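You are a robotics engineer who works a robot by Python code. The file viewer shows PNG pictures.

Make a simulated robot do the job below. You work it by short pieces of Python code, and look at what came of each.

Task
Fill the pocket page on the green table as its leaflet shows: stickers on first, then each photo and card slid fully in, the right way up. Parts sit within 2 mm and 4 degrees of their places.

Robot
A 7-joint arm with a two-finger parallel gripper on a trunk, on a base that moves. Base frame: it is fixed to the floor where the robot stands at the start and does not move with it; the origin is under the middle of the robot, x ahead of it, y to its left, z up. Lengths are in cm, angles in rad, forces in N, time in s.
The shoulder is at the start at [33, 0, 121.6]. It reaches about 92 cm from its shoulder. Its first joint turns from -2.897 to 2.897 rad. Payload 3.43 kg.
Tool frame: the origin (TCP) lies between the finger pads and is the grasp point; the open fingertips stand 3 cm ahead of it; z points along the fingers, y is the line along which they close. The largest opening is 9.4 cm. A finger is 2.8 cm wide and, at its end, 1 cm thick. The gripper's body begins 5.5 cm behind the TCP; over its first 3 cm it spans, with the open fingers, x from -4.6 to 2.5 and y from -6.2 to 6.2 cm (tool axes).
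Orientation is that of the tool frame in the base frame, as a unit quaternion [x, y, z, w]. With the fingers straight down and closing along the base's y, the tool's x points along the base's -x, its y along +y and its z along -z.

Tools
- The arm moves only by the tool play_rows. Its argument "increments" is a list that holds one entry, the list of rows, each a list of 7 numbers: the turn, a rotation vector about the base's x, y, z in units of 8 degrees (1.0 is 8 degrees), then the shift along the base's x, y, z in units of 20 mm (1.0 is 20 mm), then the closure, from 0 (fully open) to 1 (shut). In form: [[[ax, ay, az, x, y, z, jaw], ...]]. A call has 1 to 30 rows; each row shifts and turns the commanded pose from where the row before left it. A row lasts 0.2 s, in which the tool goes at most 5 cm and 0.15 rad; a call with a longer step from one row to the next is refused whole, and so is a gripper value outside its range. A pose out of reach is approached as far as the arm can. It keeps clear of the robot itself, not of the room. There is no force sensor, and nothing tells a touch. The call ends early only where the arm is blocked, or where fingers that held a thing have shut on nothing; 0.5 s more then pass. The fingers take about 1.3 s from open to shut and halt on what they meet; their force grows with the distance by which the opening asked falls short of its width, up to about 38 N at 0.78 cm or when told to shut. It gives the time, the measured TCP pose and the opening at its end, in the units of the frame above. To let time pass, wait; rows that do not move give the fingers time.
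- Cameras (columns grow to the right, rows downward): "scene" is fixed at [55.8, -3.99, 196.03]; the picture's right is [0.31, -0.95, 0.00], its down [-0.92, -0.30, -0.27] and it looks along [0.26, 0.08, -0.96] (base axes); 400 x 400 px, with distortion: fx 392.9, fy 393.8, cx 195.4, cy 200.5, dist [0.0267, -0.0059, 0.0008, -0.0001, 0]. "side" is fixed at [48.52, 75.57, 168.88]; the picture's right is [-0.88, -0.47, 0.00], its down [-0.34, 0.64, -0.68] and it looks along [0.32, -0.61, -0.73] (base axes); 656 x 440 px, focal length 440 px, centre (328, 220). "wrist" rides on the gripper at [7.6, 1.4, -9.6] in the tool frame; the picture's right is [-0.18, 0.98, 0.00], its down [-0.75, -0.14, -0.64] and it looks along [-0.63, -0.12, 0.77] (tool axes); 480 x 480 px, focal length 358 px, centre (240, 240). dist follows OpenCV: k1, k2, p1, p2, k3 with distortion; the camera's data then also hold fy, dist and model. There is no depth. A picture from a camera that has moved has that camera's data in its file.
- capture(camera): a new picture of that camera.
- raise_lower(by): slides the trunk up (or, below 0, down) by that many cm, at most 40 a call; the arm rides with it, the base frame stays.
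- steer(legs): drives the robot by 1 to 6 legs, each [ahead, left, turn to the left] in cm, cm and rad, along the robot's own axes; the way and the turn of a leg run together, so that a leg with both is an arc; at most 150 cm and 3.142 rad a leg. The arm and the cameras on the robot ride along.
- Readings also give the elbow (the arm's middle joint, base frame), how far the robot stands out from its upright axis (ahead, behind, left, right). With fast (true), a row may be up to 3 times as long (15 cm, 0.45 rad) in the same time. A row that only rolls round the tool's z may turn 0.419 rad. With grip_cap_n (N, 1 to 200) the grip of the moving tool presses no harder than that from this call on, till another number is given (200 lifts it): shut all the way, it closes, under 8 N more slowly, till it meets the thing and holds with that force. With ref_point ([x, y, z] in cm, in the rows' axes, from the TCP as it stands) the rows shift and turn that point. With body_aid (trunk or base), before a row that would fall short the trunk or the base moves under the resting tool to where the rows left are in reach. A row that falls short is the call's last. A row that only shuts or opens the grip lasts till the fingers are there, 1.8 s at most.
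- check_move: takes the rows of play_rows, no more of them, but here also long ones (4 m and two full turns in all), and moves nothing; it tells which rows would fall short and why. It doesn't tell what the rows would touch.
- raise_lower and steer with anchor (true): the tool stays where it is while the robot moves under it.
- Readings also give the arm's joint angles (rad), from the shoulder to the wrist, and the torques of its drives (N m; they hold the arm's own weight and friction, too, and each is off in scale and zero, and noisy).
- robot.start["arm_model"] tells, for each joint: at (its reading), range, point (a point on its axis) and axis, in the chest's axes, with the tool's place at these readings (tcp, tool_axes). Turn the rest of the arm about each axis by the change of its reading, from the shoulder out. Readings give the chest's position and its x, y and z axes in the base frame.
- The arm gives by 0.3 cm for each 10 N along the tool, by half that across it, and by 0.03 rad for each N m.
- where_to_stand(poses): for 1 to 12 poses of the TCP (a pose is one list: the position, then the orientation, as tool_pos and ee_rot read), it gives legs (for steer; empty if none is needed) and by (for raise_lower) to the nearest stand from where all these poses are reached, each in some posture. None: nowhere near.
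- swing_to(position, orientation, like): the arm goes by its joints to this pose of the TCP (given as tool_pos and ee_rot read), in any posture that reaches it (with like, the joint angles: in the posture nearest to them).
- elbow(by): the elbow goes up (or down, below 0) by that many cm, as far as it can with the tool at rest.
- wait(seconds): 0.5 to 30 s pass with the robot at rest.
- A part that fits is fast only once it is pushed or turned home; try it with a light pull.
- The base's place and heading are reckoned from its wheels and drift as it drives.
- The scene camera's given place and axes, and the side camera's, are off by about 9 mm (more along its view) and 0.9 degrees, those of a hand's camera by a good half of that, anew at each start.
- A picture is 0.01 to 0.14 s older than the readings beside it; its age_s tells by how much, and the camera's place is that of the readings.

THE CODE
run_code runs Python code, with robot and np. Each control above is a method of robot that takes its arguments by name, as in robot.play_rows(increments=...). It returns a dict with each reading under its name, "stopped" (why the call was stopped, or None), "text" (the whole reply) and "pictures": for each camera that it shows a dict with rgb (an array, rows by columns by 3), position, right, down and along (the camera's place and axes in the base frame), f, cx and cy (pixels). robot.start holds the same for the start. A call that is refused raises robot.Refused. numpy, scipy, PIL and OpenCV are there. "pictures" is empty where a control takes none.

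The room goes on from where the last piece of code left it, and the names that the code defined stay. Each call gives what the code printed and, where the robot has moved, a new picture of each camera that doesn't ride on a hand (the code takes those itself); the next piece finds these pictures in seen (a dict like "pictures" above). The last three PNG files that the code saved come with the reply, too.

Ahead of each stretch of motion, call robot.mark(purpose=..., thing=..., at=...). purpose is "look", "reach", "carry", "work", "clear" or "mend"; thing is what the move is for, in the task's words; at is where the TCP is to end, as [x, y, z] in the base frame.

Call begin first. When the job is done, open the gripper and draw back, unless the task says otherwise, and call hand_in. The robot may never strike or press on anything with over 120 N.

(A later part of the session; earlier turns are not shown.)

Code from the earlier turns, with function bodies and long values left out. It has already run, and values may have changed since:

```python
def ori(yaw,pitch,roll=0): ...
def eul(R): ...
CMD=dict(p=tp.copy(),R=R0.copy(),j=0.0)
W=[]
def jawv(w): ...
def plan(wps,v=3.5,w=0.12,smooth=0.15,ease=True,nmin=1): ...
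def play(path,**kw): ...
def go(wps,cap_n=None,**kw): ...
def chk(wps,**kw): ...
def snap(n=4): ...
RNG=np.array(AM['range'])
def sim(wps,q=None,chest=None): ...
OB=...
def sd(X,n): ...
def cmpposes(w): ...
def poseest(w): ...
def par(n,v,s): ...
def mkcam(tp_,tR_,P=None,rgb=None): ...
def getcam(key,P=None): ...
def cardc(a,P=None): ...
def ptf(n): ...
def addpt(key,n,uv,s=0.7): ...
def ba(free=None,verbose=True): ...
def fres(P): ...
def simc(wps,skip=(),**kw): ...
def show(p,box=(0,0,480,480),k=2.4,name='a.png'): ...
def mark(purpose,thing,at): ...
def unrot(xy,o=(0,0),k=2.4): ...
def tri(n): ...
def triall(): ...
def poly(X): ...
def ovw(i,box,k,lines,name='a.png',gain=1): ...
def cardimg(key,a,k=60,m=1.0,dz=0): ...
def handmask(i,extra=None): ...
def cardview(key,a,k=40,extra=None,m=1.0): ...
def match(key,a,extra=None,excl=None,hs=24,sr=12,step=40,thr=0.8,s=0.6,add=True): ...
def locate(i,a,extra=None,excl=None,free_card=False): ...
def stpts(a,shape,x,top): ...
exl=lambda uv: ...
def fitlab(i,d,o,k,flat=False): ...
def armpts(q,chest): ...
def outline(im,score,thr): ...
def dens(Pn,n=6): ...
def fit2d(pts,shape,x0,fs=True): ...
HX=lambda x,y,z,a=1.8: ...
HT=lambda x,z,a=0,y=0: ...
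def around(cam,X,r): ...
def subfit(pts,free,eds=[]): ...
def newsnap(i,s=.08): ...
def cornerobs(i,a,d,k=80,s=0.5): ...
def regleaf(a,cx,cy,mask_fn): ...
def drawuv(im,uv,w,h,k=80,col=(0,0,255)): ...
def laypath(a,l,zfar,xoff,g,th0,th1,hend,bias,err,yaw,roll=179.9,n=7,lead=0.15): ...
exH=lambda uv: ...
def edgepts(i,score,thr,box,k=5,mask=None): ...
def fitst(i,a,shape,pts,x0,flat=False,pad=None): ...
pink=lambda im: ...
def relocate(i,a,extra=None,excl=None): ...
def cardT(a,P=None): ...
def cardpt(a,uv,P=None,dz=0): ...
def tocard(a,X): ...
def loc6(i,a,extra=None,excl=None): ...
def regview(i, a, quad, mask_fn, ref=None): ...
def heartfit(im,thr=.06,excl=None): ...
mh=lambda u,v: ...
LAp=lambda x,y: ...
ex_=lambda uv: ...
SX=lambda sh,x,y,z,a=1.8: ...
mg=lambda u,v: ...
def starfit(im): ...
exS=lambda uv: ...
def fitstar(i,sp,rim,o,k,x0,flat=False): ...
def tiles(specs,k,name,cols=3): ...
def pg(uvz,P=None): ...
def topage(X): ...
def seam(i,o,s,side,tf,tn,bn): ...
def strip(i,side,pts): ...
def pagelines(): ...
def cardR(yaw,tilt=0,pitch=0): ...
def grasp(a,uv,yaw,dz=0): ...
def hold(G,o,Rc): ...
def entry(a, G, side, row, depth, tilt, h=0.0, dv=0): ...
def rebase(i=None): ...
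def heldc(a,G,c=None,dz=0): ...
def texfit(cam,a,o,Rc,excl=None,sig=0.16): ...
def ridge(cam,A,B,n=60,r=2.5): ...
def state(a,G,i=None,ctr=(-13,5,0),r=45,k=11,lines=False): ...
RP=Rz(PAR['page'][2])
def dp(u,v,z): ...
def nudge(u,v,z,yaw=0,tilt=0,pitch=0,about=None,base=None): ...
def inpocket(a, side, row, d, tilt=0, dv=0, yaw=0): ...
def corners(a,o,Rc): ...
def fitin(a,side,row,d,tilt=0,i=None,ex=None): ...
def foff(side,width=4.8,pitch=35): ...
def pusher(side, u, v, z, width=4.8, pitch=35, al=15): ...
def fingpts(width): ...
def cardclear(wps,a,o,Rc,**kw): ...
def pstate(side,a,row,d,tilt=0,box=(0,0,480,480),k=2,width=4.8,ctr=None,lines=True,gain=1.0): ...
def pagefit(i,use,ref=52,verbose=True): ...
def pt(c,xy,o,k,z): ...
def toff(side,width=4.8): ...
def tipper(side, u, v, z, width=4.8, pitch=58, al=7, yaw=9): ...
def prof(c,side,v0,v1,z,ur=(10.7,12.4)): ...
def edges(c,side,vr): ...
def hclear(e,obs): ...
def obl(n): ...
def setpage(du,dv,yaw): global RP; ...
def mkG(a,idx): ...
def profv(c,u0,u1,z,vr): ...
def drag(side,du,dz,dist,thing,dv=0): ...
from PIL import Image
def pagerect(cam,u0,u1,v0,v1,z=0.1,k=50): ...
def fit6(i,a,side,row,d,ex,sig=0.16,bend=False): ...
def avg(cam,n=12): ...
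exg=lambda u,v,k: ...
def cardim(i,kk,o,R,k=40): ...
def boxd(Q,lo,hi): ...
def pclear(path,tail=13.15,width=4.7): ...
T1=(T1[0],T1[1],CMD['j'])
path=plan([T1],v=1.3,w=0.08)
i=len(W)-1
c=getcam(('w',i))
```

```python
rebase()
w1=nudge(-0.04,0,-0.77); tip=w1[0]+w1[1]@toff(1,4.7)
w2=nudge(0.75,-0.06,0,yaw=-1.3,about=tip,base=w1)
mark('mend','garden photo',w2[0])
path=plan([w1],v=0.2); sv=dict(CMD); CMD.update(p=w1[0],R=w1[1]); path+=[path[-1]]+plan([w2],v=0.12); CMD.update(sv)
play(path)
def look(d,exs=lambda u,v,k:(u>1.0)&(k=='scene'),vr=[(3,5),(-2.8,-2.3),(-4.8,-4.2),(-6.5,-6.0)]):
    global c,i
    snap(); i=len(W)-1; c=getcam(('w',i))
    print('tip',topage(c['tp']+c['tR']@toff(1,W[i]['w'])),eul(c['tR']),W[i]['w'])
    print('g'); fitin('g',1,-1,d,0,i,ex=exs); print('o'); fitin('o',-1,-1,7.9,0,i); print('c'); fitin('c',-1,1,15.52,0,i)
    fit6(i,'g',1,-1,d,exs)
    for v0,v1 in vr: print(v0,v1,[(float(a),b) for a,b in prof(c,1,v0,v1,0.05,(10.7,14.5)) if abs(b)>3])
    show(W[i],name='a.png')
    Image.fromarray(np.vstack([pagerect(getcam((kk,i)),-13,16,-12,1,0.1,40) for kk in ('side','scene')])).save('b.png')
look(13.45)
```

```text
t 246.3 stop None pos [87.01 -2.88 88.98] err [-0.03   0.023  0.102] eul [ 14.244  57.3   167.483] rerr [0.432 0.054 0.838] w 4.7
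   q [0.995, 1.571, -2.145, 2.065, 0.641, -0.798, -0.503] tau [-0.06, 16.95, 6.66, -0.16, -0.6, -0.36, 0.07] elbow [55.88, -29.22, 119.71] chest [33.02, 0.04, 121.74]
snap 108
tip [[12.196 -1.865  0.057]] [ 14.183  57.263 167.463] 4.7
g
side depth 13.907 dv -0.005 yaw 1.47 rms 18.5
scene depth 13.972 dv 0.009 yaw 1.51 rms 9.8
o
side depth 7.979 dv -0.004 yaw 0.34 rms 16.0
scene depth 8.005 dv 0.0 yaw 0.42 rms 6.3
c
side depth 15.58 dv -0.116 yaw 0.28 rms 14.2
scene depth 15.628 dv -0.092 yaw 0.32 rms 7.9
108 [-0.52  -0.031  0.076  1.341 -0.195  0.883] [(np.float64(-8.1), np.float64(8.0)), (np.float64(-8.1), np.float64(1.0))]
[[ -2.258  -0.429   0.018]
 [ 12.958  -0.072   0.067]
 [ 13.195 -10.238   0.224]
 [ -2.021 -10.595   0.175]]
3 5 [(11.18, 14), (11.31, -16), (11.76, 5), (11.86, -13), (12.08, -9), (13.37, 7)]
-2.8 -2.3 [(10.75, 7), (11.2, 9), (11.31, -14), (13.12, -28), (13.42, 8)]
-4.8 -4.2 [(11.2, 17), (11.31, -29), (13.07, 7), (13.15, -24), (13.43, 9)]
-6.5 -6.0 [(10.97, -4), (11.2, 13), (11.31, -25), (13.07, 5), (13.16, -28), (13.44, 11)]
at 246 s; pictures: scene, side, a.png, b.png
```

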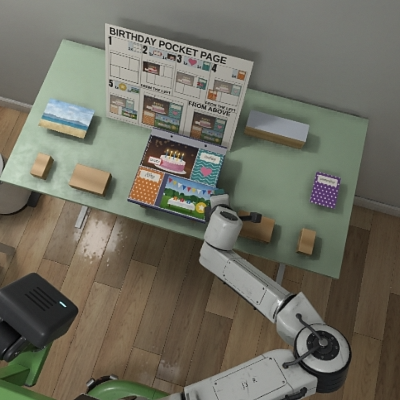

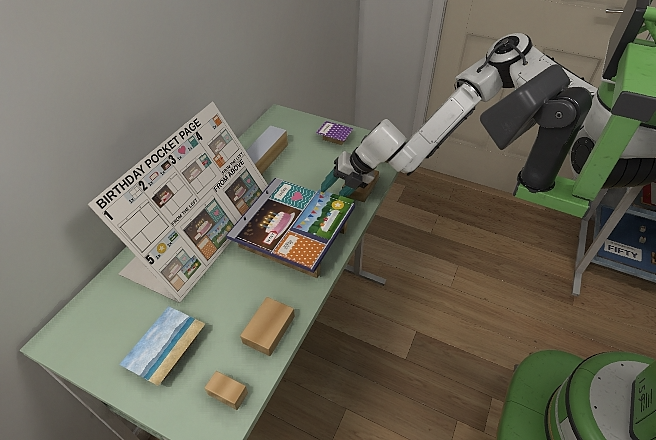

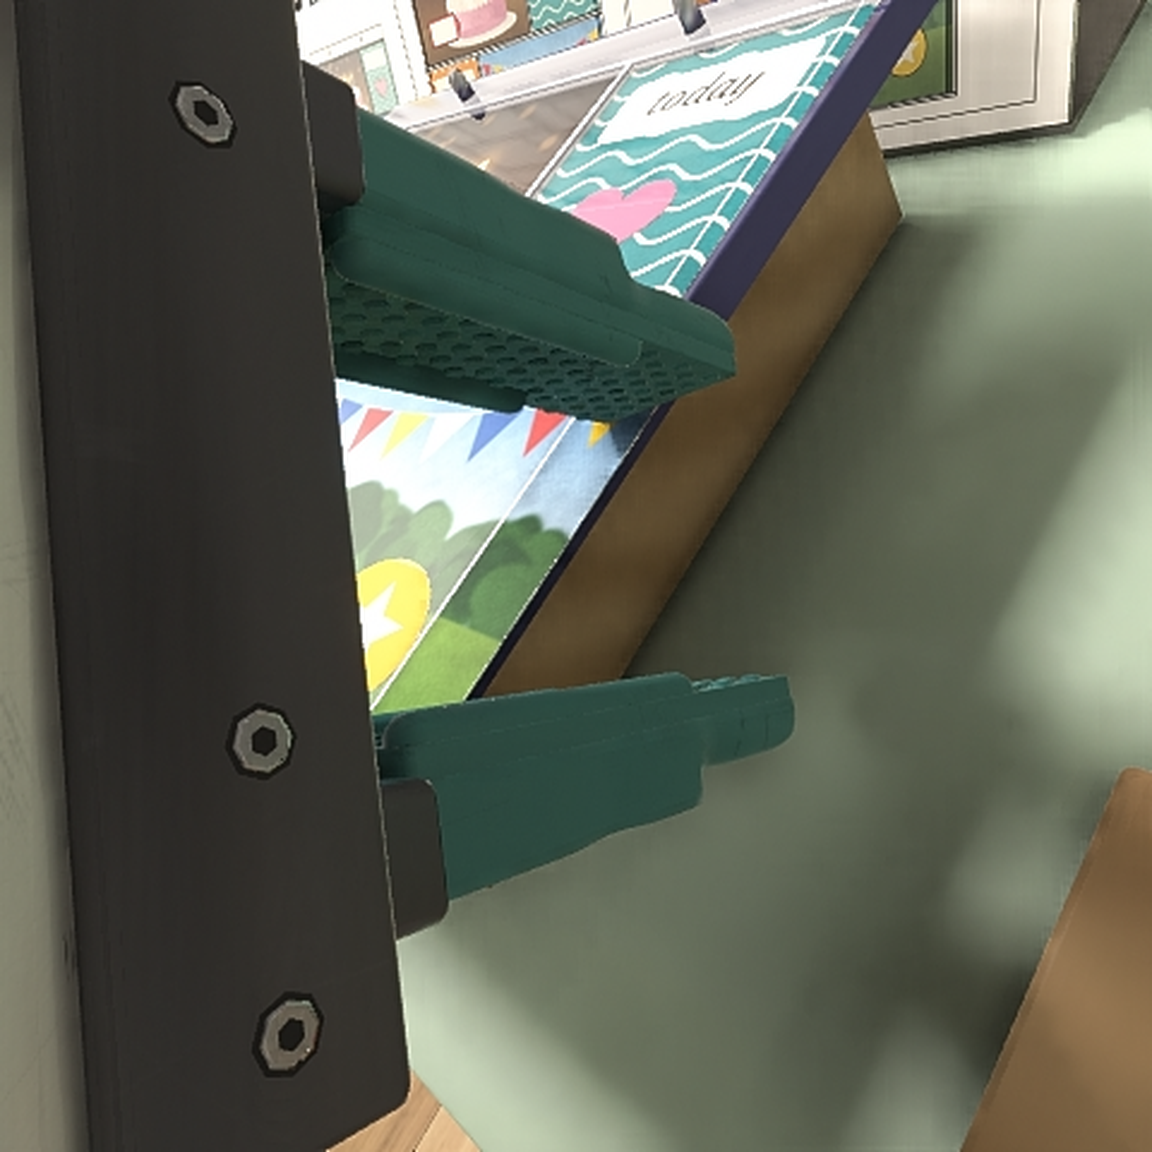

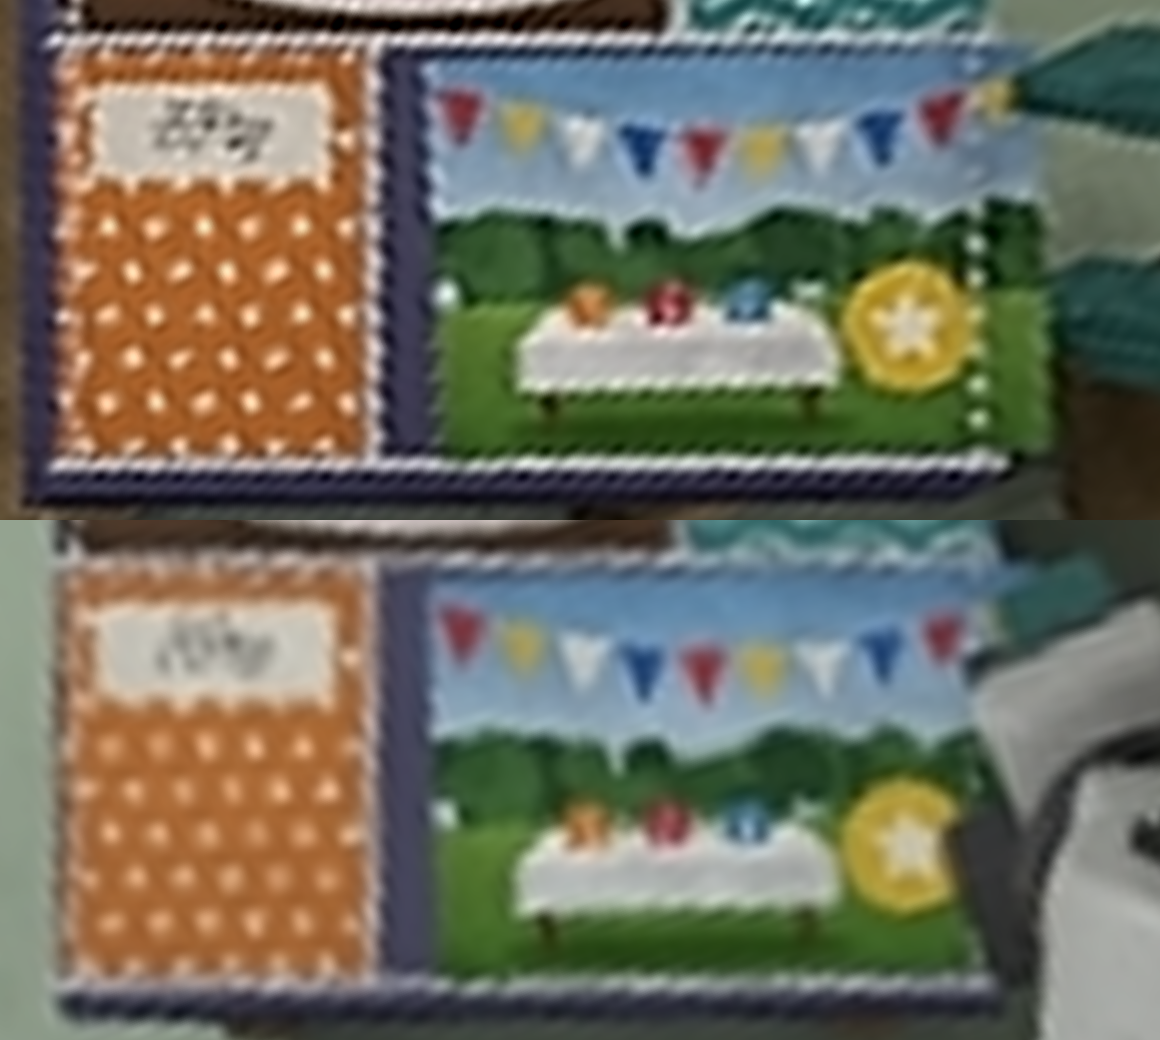

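```python
def tailgrip(u,v,z,yaw=0,pitch=0.7,j=None):
    return pg((u,v,z))[0],RP@ori(yaw,pitch,180),CMD['j'] if j is None else j
for yw in (0.4,-4):
    A=nudge(0.35,0,0.9); B=tailgrip(15.3,-7.5,0.2,yw,3); C=tailgrip(14.0,-7.5,0.15,yw,j=jawv(2.2))
    sim([A,B,C]); print(chk([A,B,C])); simc([A,B,C])
    print(hclear(tailgrip(13.65,-7.5,0.15,yw),list(OB)))
A=nudge(0.35,0,0.9); B=tailgrip(15.3,-7.5,0.2,0.4,3); C=tailgrip(14.0,-7.5,0.15,0.4,j=jawv(2.2))
pclear(plan([A,B,C],v=0.8,w=0.09),tail=13.25)
print(W[103]['q'],W[74]['q'],RNG)
```

```text
[87.049 -3.253 89.778] [ 13.  57. 167.] q [ 1.    1.59 -2.14  2.08  0.65 -0.81 -0.5 ] elb [ 55.7 -29.5 120.3] wr [ 76.3  -5.7 107. ] a6 [ 0.85 -0.08  0.52] 
[84.228 -3.475 87.747] [  2.   3. 180.] q [ 1.74  0.52 -2.15  1.78 -1.2  -0.4   0.09] elb [ 33.3 -16.9  88.6] wr [63.8 -4.1 88.8] a6 [0.05 0.09 0.99] 
[84.195 -2.176 87.697] [  2.   1. 180.] q [ 1.77  0.47 -2.15  1.75 -1.36 -0.37  0.2 ] elb [ 33.1 -15.4  87.8] wr [63.7 -2.8 87.9] a6 [0.01 0.2  0.98] 
every row is in reach
rows 13 qend [ 1.77  0.47 -2.15  1.76 -1.35 -0.37  0.19] margin 0.41 [(1.9, ('body', 'page')), (2.3, ('box', 'page')), (3.0, ('body', 'table')), (3.8, ('body', 'cake')), (4.8, ('cam', 'table'))]
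{}
[87.049 -3.253 89.778] [ 13.  57. 167.] q [ 1.    1.59 -2.14  2.08  0.65 -0.81 -0.5 ] elb [ 55.7 -29.5 120.3] wr [ 76.3  -5.7 107. ] a6 [ 0.85 -0.08  0.52] 
[84.228 -3.475 87.747] [ -3.   3. 180.] q [ 1.59  0.63 -2.16  1.79 -1.16 -0.64  0.18] elb [ 35.8 -20.1  90.5] wr [63.8 -2.6 88.8] a6 [0.06 0.17 0.98] 
[84.195 -2.176 87.697] [ -3.   1. 180.] q [ 1.58  0.6  -2.16  1.76 -1.26 -0.65  0.24] elb [ 36.  -19.2  89.9] wr [63.7 -1.3 87.9] a6 [0.02 0.24 0.97] 
every row is in reach
rows 13 qend [ 1.58  0.59 -2.16  1.76 -1.26 -0.64  0.23] margin 0.4 [(1.7, ('body', 'page')), (2.0, ('box', 'page')), (3.0, ('body', 'table')), (4.2, ('body', 'cake')), (5.1, ('cam', 'table'))]
{}
[12.39 -1.8   0.14] lower card/board 1.24 2.28 upper -0.05 0.3 {}
[12.55 -1.82  0.56] lower card/board 1.33 2.36 upper 0.37 0.69 {}
[12.66 -1.87  0.84] lower card/board 1.34 2.36 upper 0.65 0.96 {}
[12.75 -1.95  1.03] lower card/board 1.32 2.33 upper 0.84 1.17 {}
[12.82 -2.07  1.17] lower card/board 1.29 2.27 upper 0.97 1.32 {}
[12.9  -2.21  1.31] lower card/board 1.26 2.23 upper 1.11 1.47 {}
[12.99 -2.38  1.45] lower card/board 1.24 2.19 upper 1.25 1.64 {}
[13.09 -2.57  1.6 ] lower card/board 1.22 2.15 upper 1.4 1.82 {}
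[13.2  -2.78  1.74] lower card/board 1.21 2.12 upper 1.54 2.0 {}
[13.32 -3.03  1.89] lower card/board 1.2 2.1 upper 1.69 2.18 {}
[13.44 -3.29  2.03] lower card/board 1.23 2.08 upper 1.83 2.36 {}
[13.57 -3.59  2.16] lower card/board 1.41 2.06 upper 1.98 2.54 {}
[13.68 -3.9   2.28] lower card/board 1.66 2.03 upper 2.12 2.71 {}
[13.61 -4.16  2.38] lower card/board 1.85 1.84 upper 2.2 2.75 {}
[13.39 -4.39  2.46] lower card/board 2.03 1.6 upper 2.26 2.7 {}
[12.86 -4.47  2.5 ] lower card/board 2.13 1.24 upper 2.3 2.52 {}
[12.6  -4.49  2.51] lower card/board 2.17 1.11 upper 2.31 2.47 {}
[1.431, 0.7, -2.318, 1.848, -1.141, -1.216, 0.227] [1.127, 1.114, -2.227, 1.578, -1.175, -0.834, 0.757] [[-2.862  2.862]
 [-1.152  2.164]
 [-2.566  2.566]
 [ 0.035  2.566]
 [-2.862  2.862]
 [-2.007  2.007]
 [-3.002  3.002]]
at 246 s; pictures: scene, side
```

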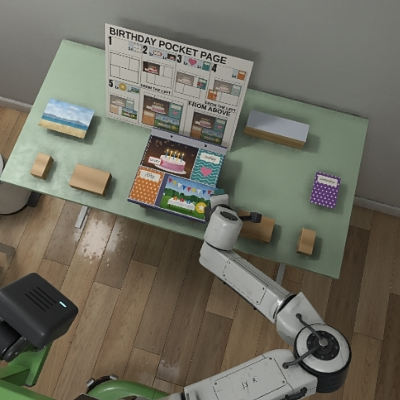

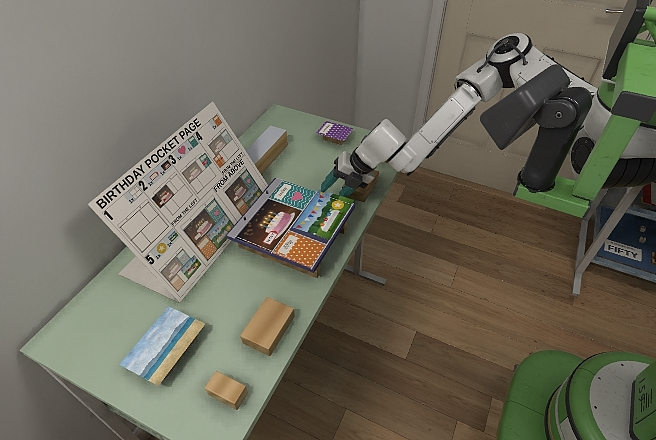

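```python
A=nudge(0.3,0,0.9); B=tailgrip(15.0,-7.2,0.3,-2,5,j=jawv(3.6)); C=tailgrip(14.05,-7.5,0.15,-3,j=jawv(2.0))
mark('mend','garden photo',C[0])
go([A,B,C],v=0.7,w=0.07)
snap(); i=len(W)-1; c=getcam(('w',i))
print('tcp',topage(c['tp']),eul(RP.T@c['tR']),W[i]['w'])
exs=lambda u,v,k:(u>2.5)&(v<1.5)
print('g'); fitin('g',1,-1,13.95,0,i,ex=exs); print('o'); fitin('o',-1,-1,7.9,0,i); print('c'); fitin('c',-1,1,15.52,0,i); print('t'); fitin('t',1,1,7.84,0,i)
og,Rg=fit6(i,'g',1,-1,13.95,exs)
ovw(i,(0,0,480,480),2.4,[(poly(corners('g',og,Rg)),(0,255,0))],'a.png')
show(W[i],(130,160,350,300),6,'c.png')
Image.fromarray(np.vstack([pagerect(getcam((kk,i)),-4,18,-14,1,0.1,40) for kk in ('side','scene')])).save('b.png')
```

```text
t 250.8 stop None pos [84.22 -2.2  87.53] err [ 0.023  0.026 -0.167] eul [ -1.146   0.572 179.88 ] rerr [-0.123 -0.125  0.415] w 2.64
   q [1.614, 0.574, -2.15, 1.754, -1.293, -0.578, 0.243] tau [-0.75, 6.63, 4.61, 6.71, -0.52, -0.23, 0.16] elbow [35.16, -18.79, 89.36] chest [33.03, 0.04, 121.7]
snap 109
tcp [[14.003 -7.502  0.031]] [ -2.576   0.543 179.926] 2.64
g
side depth 13.907 dv 0.012 yaw 1.68 rms 16.0
scene depth 13.968 dv 0.004 yaw 1.5 rms 9.9
o
side depth 7.981 dv -0.004 yaw 0.35 rms 16.0
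scene depth 8.003 dv 0.001 yaw 0.43 rms 6.2
c
side depth 15.581 dv -0.115 yaw 0.29 rms 14.2
scene depth 15.627 dv -0.092 yaw 0.33 rms 7.9
t
side depth 7.751 dv -0.009 yaw 1.08 rms 22.8
scene depth 7.724 dv 0.012 yaw 1.03 rms 8.2
109 [-0.016 -0.019  0.08   1.581  0.008  0.557] [(np.float64(-8.1), np.float64(8.0)), (np.float64(-8.1), np.float64(8.1))]
[[ -2.275  -0.449   0.077]
 [ 12.94   -0.029   0.073]
 [ 13.22  -10.194   0.172]
 [ -1.994 -10.614   0.176]]
at 251 s; pictures: scene, side, a.png, c.png, b.png
```

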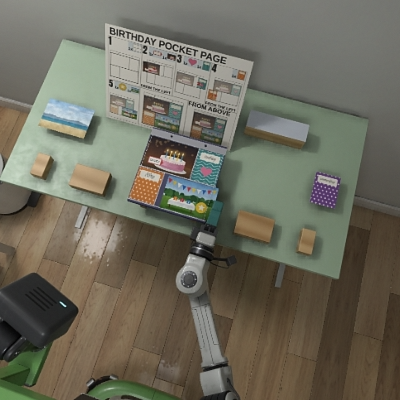

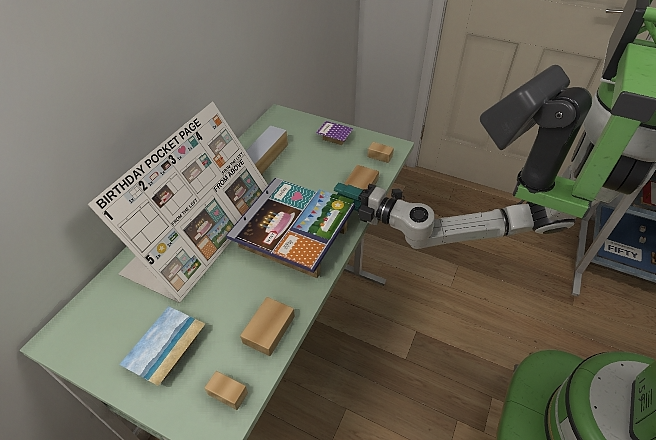

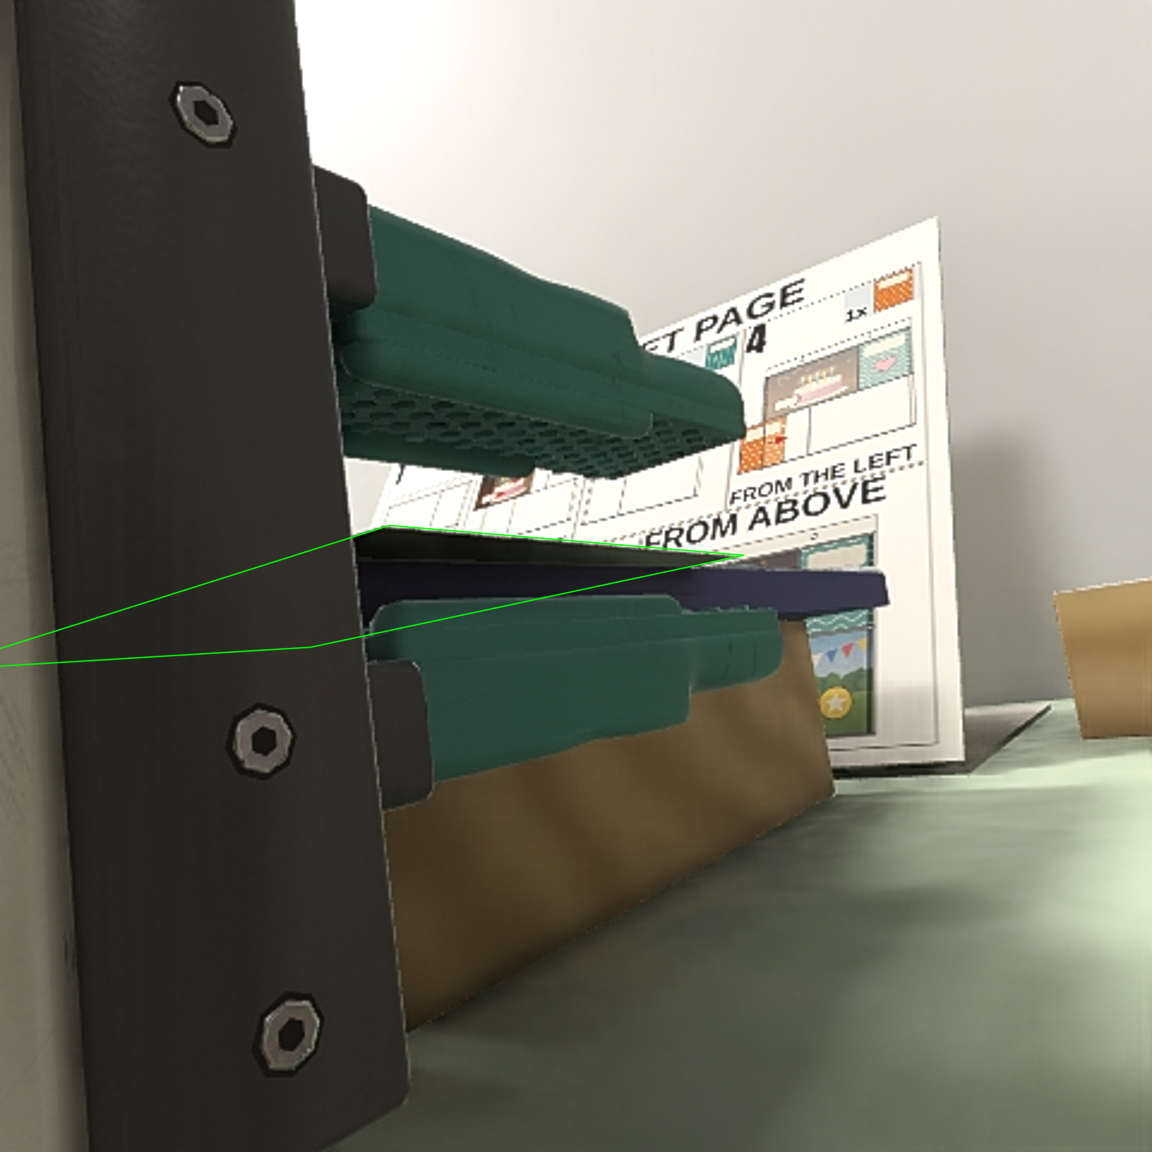

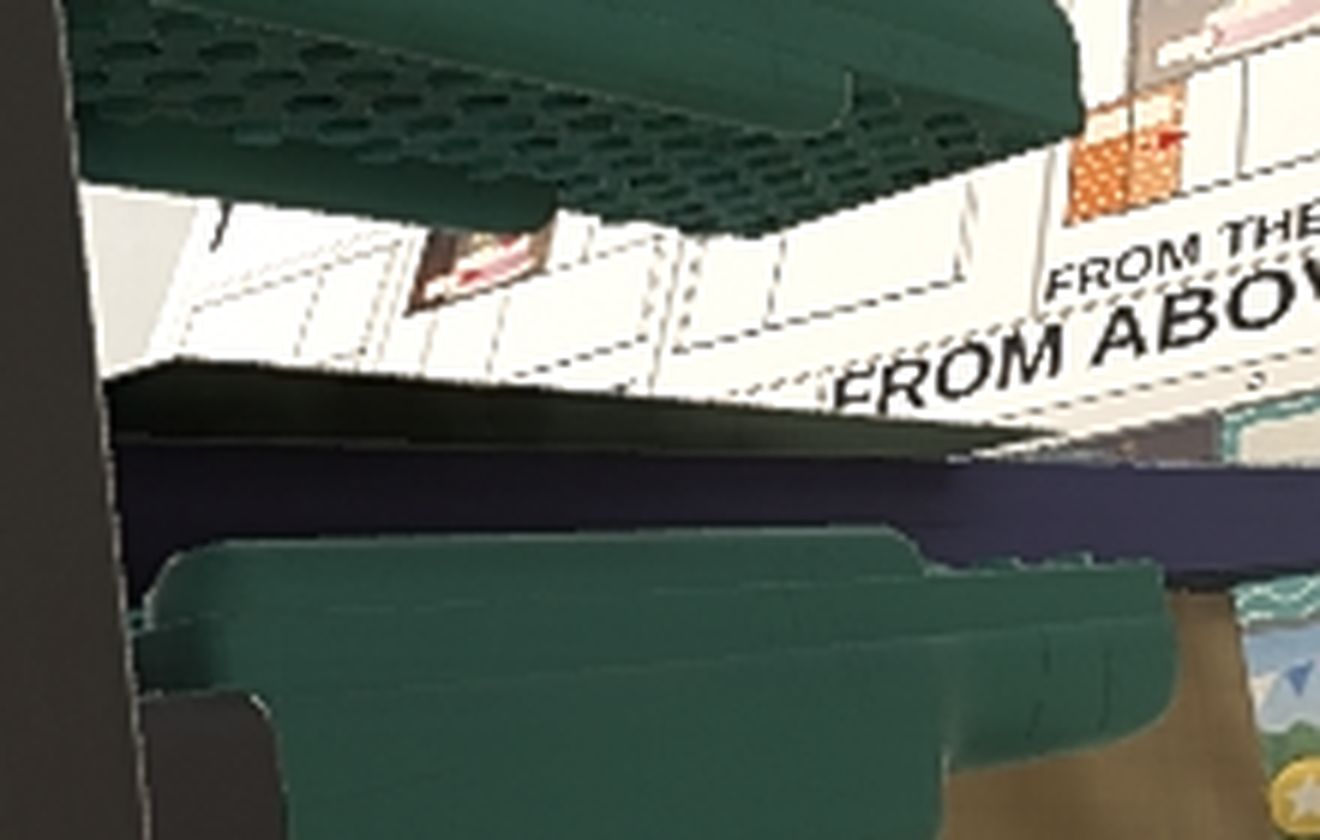

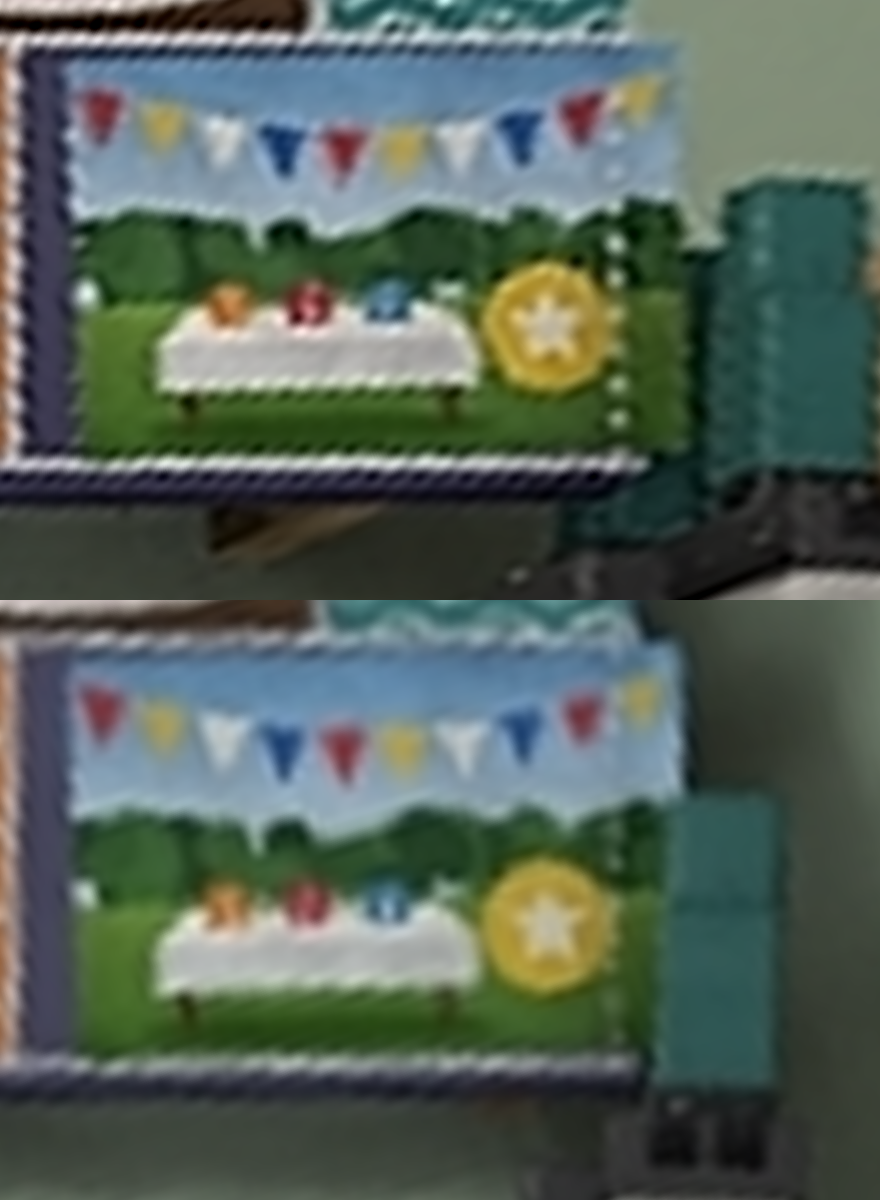

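```python
show(W[103],(130,160,350,300),6,'a.png')
c=getcam(('w',109))
def toolline(c,pts): return c['tp']+np.array(pts)@c['tR'].T
w_=W[109]['w']/2
L=[(poly(toolline(c,[(-1.4,-w_,3),(1.4,-w_,3),(1.4,-w_,-3),(-1.4,-w_,-3)])),(255,0,0)),(poly(toolline(c,[(-1.4,w_,3),(1.4,w_,3),(1.4,w_,-3),(-1.4,w_,-3)])),(255,255,0)),
   (poly(pg([(12.05,-11.3,-0.04),(11.87,13.3,-0.04),(11.87,13.3,-1.19),(12.05,-11.3,-1.19)])),(0,255,255)),(poly(corners('g',og,Rg)),(0,255,0))]
ovw(109,(130,130,390,310),5.5,L,'b.png',1.5)
print((corners('g',og,Rg)-c['tp'])@c['tR'])
for v in (-11,-8,-5): 
    pass
print(W[109]['tp'],c['tp'],CMD['p'])
```

```text
[[-16.578  -0.127   6.314]
 [ -1.398  -0.114   7.418]
 [ -0.661  -0.116  -2.726]
 [-15.841  -0.129  -3.829]]
[84.22 -2.2  87.53] [84.193 -2.179 87.578] [84.197 -2.226 87.697]
at 251 s; pictures: a.png, b.png
```

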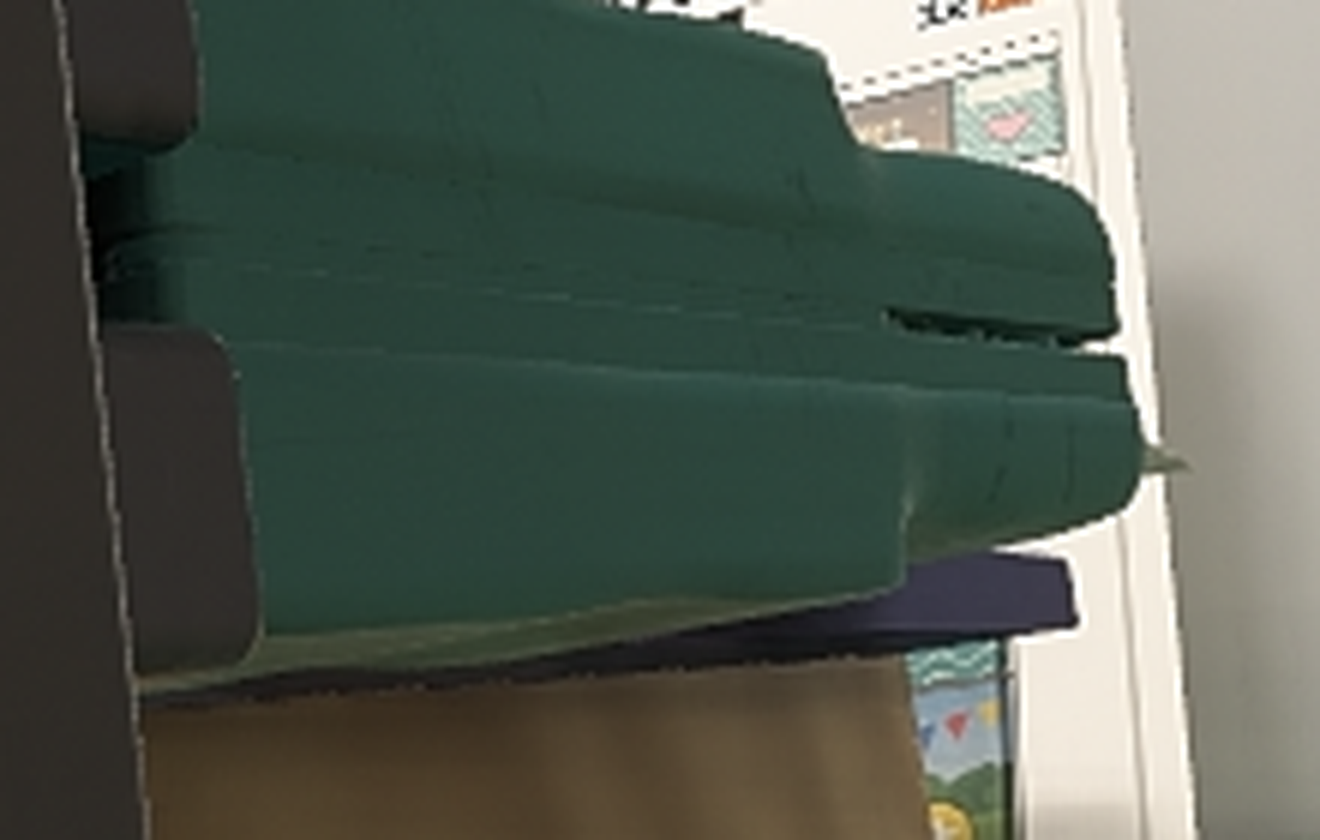

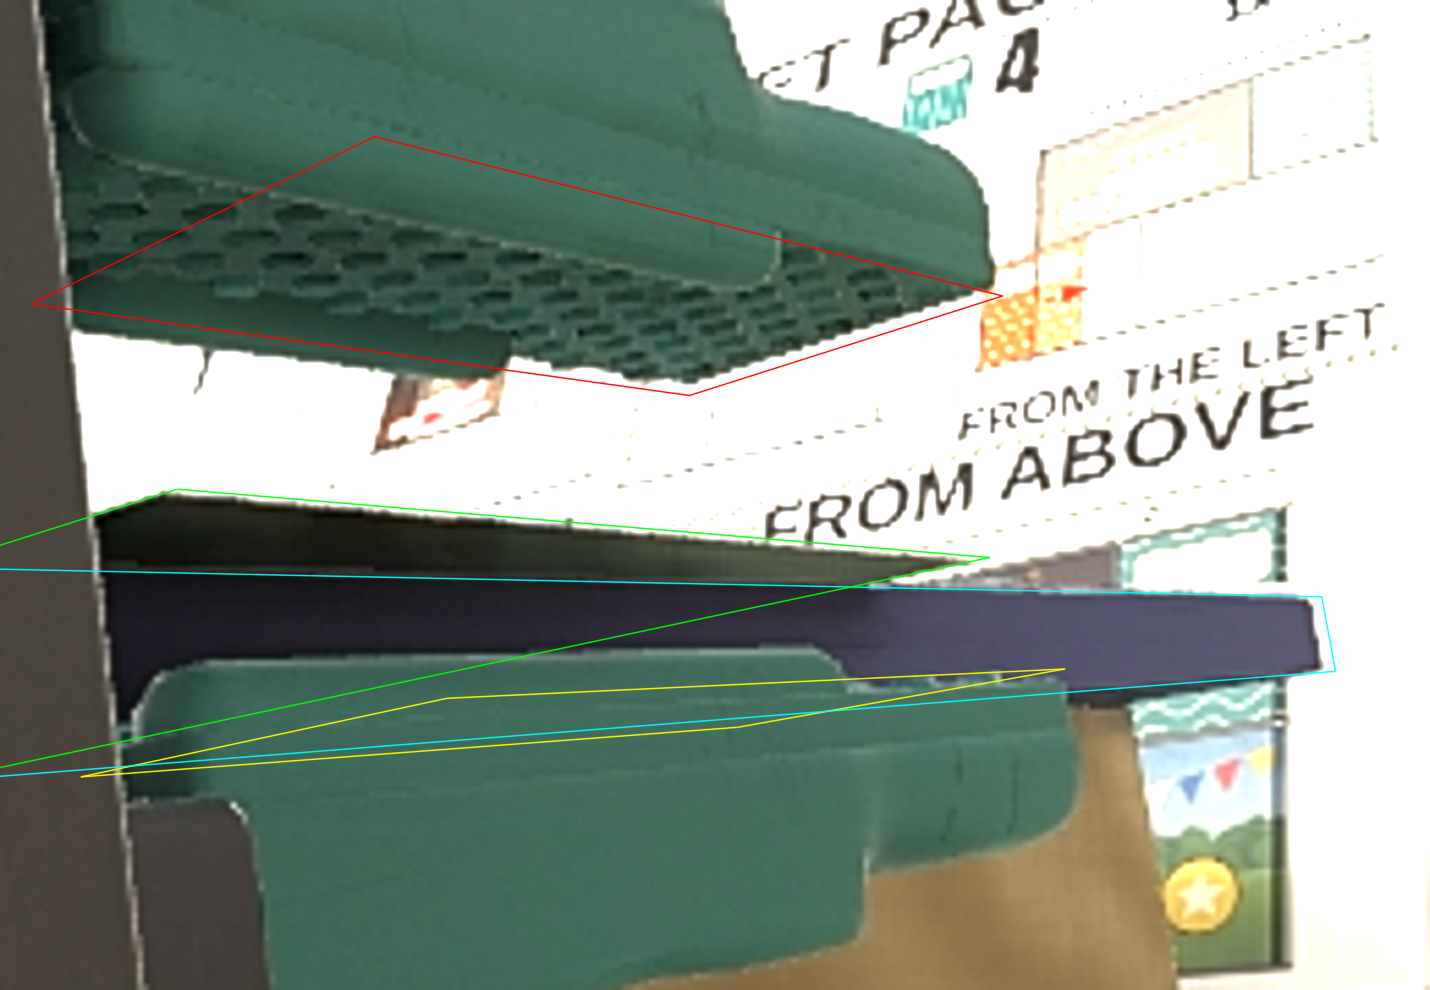

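```python
rebase()
A=nudge(-0.2,0,0.11); A=(A[0],A[1],jawv(1.4))
mark('mend','garden photo',A[0])
path=plan([A],v=0.1)+[(A[0],A[1],1.0)]*3
play(path,grip_cap_n=22)
def hlook(d,show_=True):
    global c,i,og,Rg
    snap(); i=len(W)-1; c=getcam(('w',i))
    print('tcp',topage(c['tp']),eul(RP.T@c['tR']),W[i]['w'])
    print('g'); fitin('g',1,-1,d,0,i,ex=exs); print('o'); fitin('o',-1,-1,7.9,0,i); print('c'); fitin('c',-1,1,15.52,0,i); print('t'); fitin('t',1,1,7.84,0,i)
    og,Rg=fit6(i,'g',1,-1,d,exs); print((corners('g',og,Rg)-c['tp'])@c['tR'])
    ovw(i,(130,130,390,310),5,[(poly(corners('g',og,Rg)),(0,255,0))],'a.png',1.4)
    Image.fromarray(np.vstack([pagerect(getcam((kk,i)),-6,20,-13,1,0.1,40) for kk in ('side','scene')])).save('b.png')
hlook(13.95)
```

```text
t 253.4 stop None pos [84.24 -1.86 87.59] err [ 0.052  0.119 -0.098] eul [ -1.09    0.744 179.821] rerr [-0.101  0.202  0.047] w 0.36
   q [1.611, 0.572, -2.15, 1.761, -1.278, -0.585, 0.223] tau [-0.26, 5.98, 5.05, 6.75, -0.51, -0.3, 0.12] elbow [35.32, -18.59, 89.4] chest [33.03, 0.04, 121.7]
snap 110
tcp [[13.808 -7.441  0.114]] [ -2.61    0.688 179.896] 0.36
g
side depth 13.891 dv 0.05 yaw 1.8 rms 15.8
scene depth 13.96 dv 0.04 yaw 1.64 rms 10.0
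o
side depth 7.986 dv 0.01 yaw 0.45 rms 15.8
scene depth 8.01 dv 0.013 yaw 0.53 rms 6.1
c
side depth 15.58 dv -0.093 yaw 0.41 rms 14.4
scene depth 15.616 dv -0.072 yaw 0.45 rms 7.9
t
side depth 7.74 dv 0.045 yaw 1.27 rms 22.6
scene depth 7.735 dv 0.052 yaw 1.18 rms 7.9
110 [-0.008  0.011  0.102  1.653 -0.24   0.605] [(np.float64(-8.1), np.float64(8.0)), (np.float64(-8.1), np.float64(8.1))]
[[ -2.273  -0.429   0.062]
 [ 12.941   0.01    0.124]
 [ 13.234 -10.155   0.232]
 [ -1.98  -10.594   0.17 ]]
[[-16.383  -0.054   6.273]
 [ -1.206  -0.102   7.403]
 [ -0.45   -0.086  -2.739]
 [-15.628  -0.039  -3.869]]
at 253 s; pictures: scene, side, a.png, b.png
```

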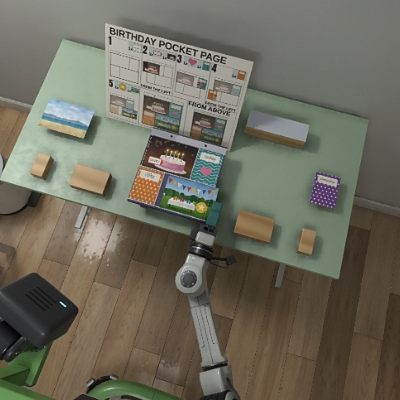

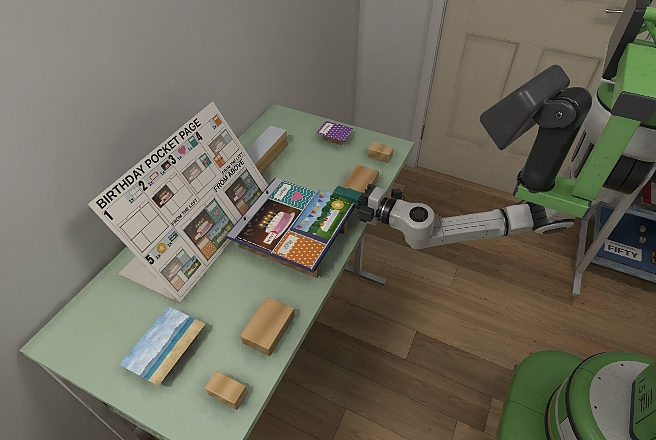

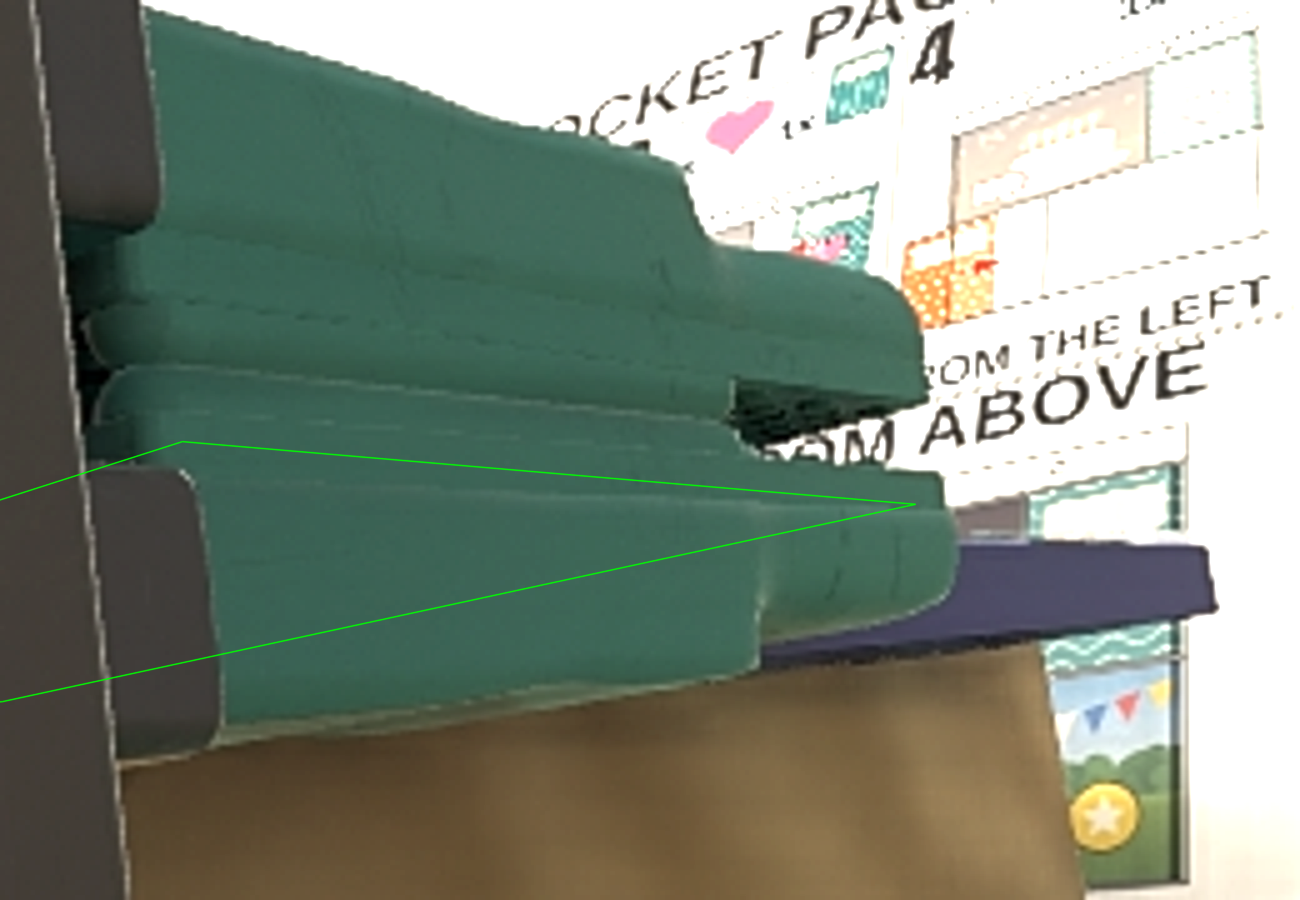

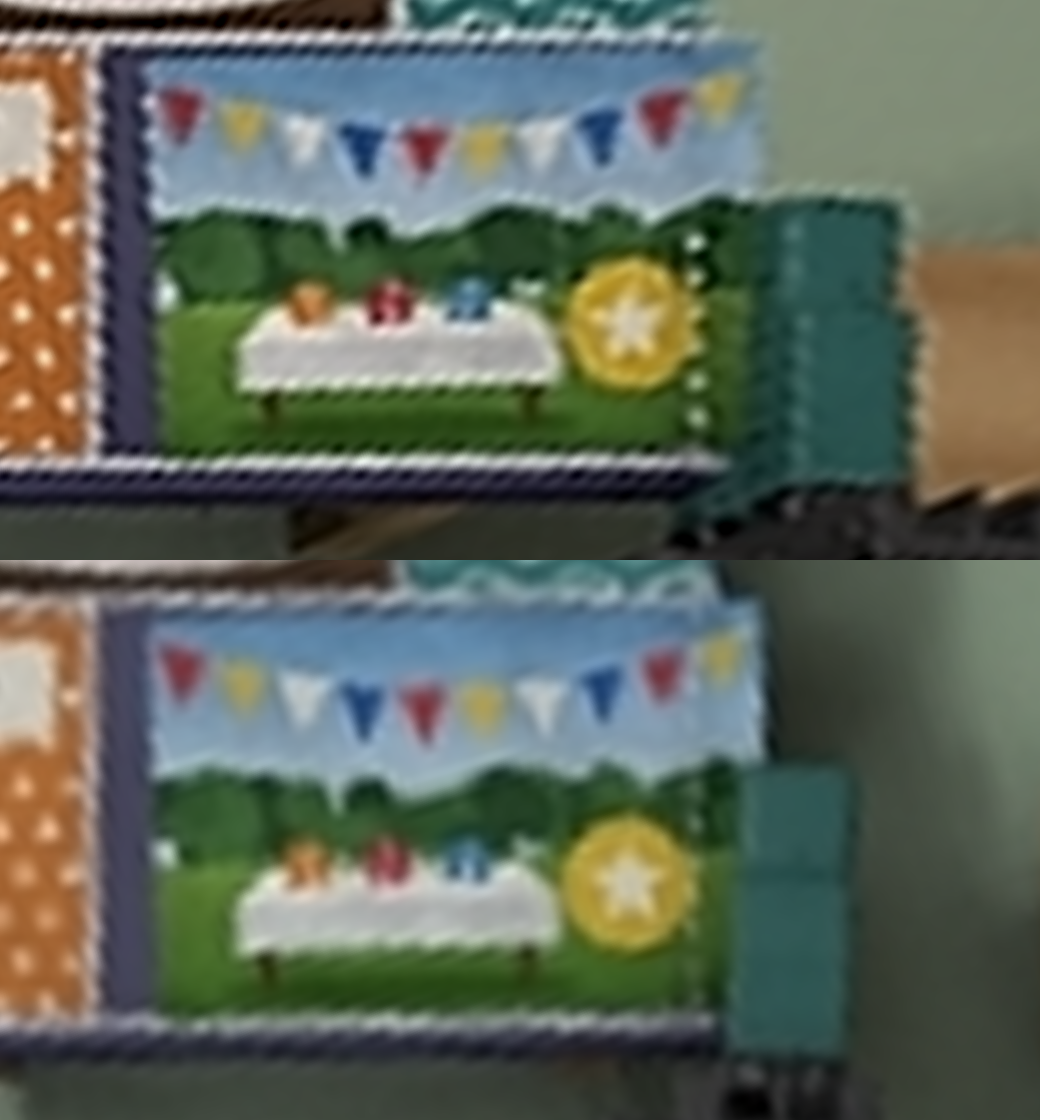

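```python
rebase()
A=nudge(1.2,0,0,yaw=-1.2,about=pg((11.8,-5.3,0.1))[0])
mark('mend','garden photo',A[0])
go([A],v=0.12)
hlook(12.9)
```

```text
t 255.9 stop None pos [84.41 -2.45 87.61] err [ 0.173  0.688 -0.05 ] eul [  -2.005    0.863 -179.843] rerr [0.267 0.164 0.361] w 0.36
   q [1.613, 0.569, -2.143, 1.758, -1.267, -0.593, 0.216] tau [6.21, 9.72, 9.31, 4.67, 0.41, -3.11, 0.04] elbow [35.22, -18.52, 89.21] chest [32.92, 0.03, 121.71]
snap 111
tcp [[14.344 -7.281  0.119]] [  -3.576    0.818 -179.876] 0.36
g
side depth 13.529 dv 0.122 yaw 2.57 rms 17.0
scene depth 13.609 dv 0.118 yaw 2.56 rms 12.8
o
side depth 8.351 dv -0.132 yaw 1.49 rms 17.1
scene depth 8.352 dv -0.133 yaw 1.56 rms 7.1
c
side depth 15.738 dv -0.175 yaw 1.4 rms 14.4
scene depth 15.765 dv -0.162 yaw 1.51 rms 8.0
t
side depth 7.591 dv 0.16 yaw 2.02 rms 22.9
scene depth 7.594 dv 0.169 yaw 2.09 rms 8.7
111 [-0.697  0.093  0.084  2.588  0.049  0.555] [(np.float64(-8.1), np.float64(8.1)), (np.float64(-8.1), np.float64(8.1))]
[[ -1.99   -0.473   0.088]
 [ 13.214   0.214   0.072]
 [ 13.674  -9.945   0.17 ]
 [ -1.531 -10.633   0.186]]
[[-16.727  -0.015   5.775]
 [ -1.595  -0.055   7.409]
 [ -0.503  -0.011  -2.702]
 [-15.635   0.029  -4.336]]
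at 256 s; pictures: scene, side, a.png, b.png
```

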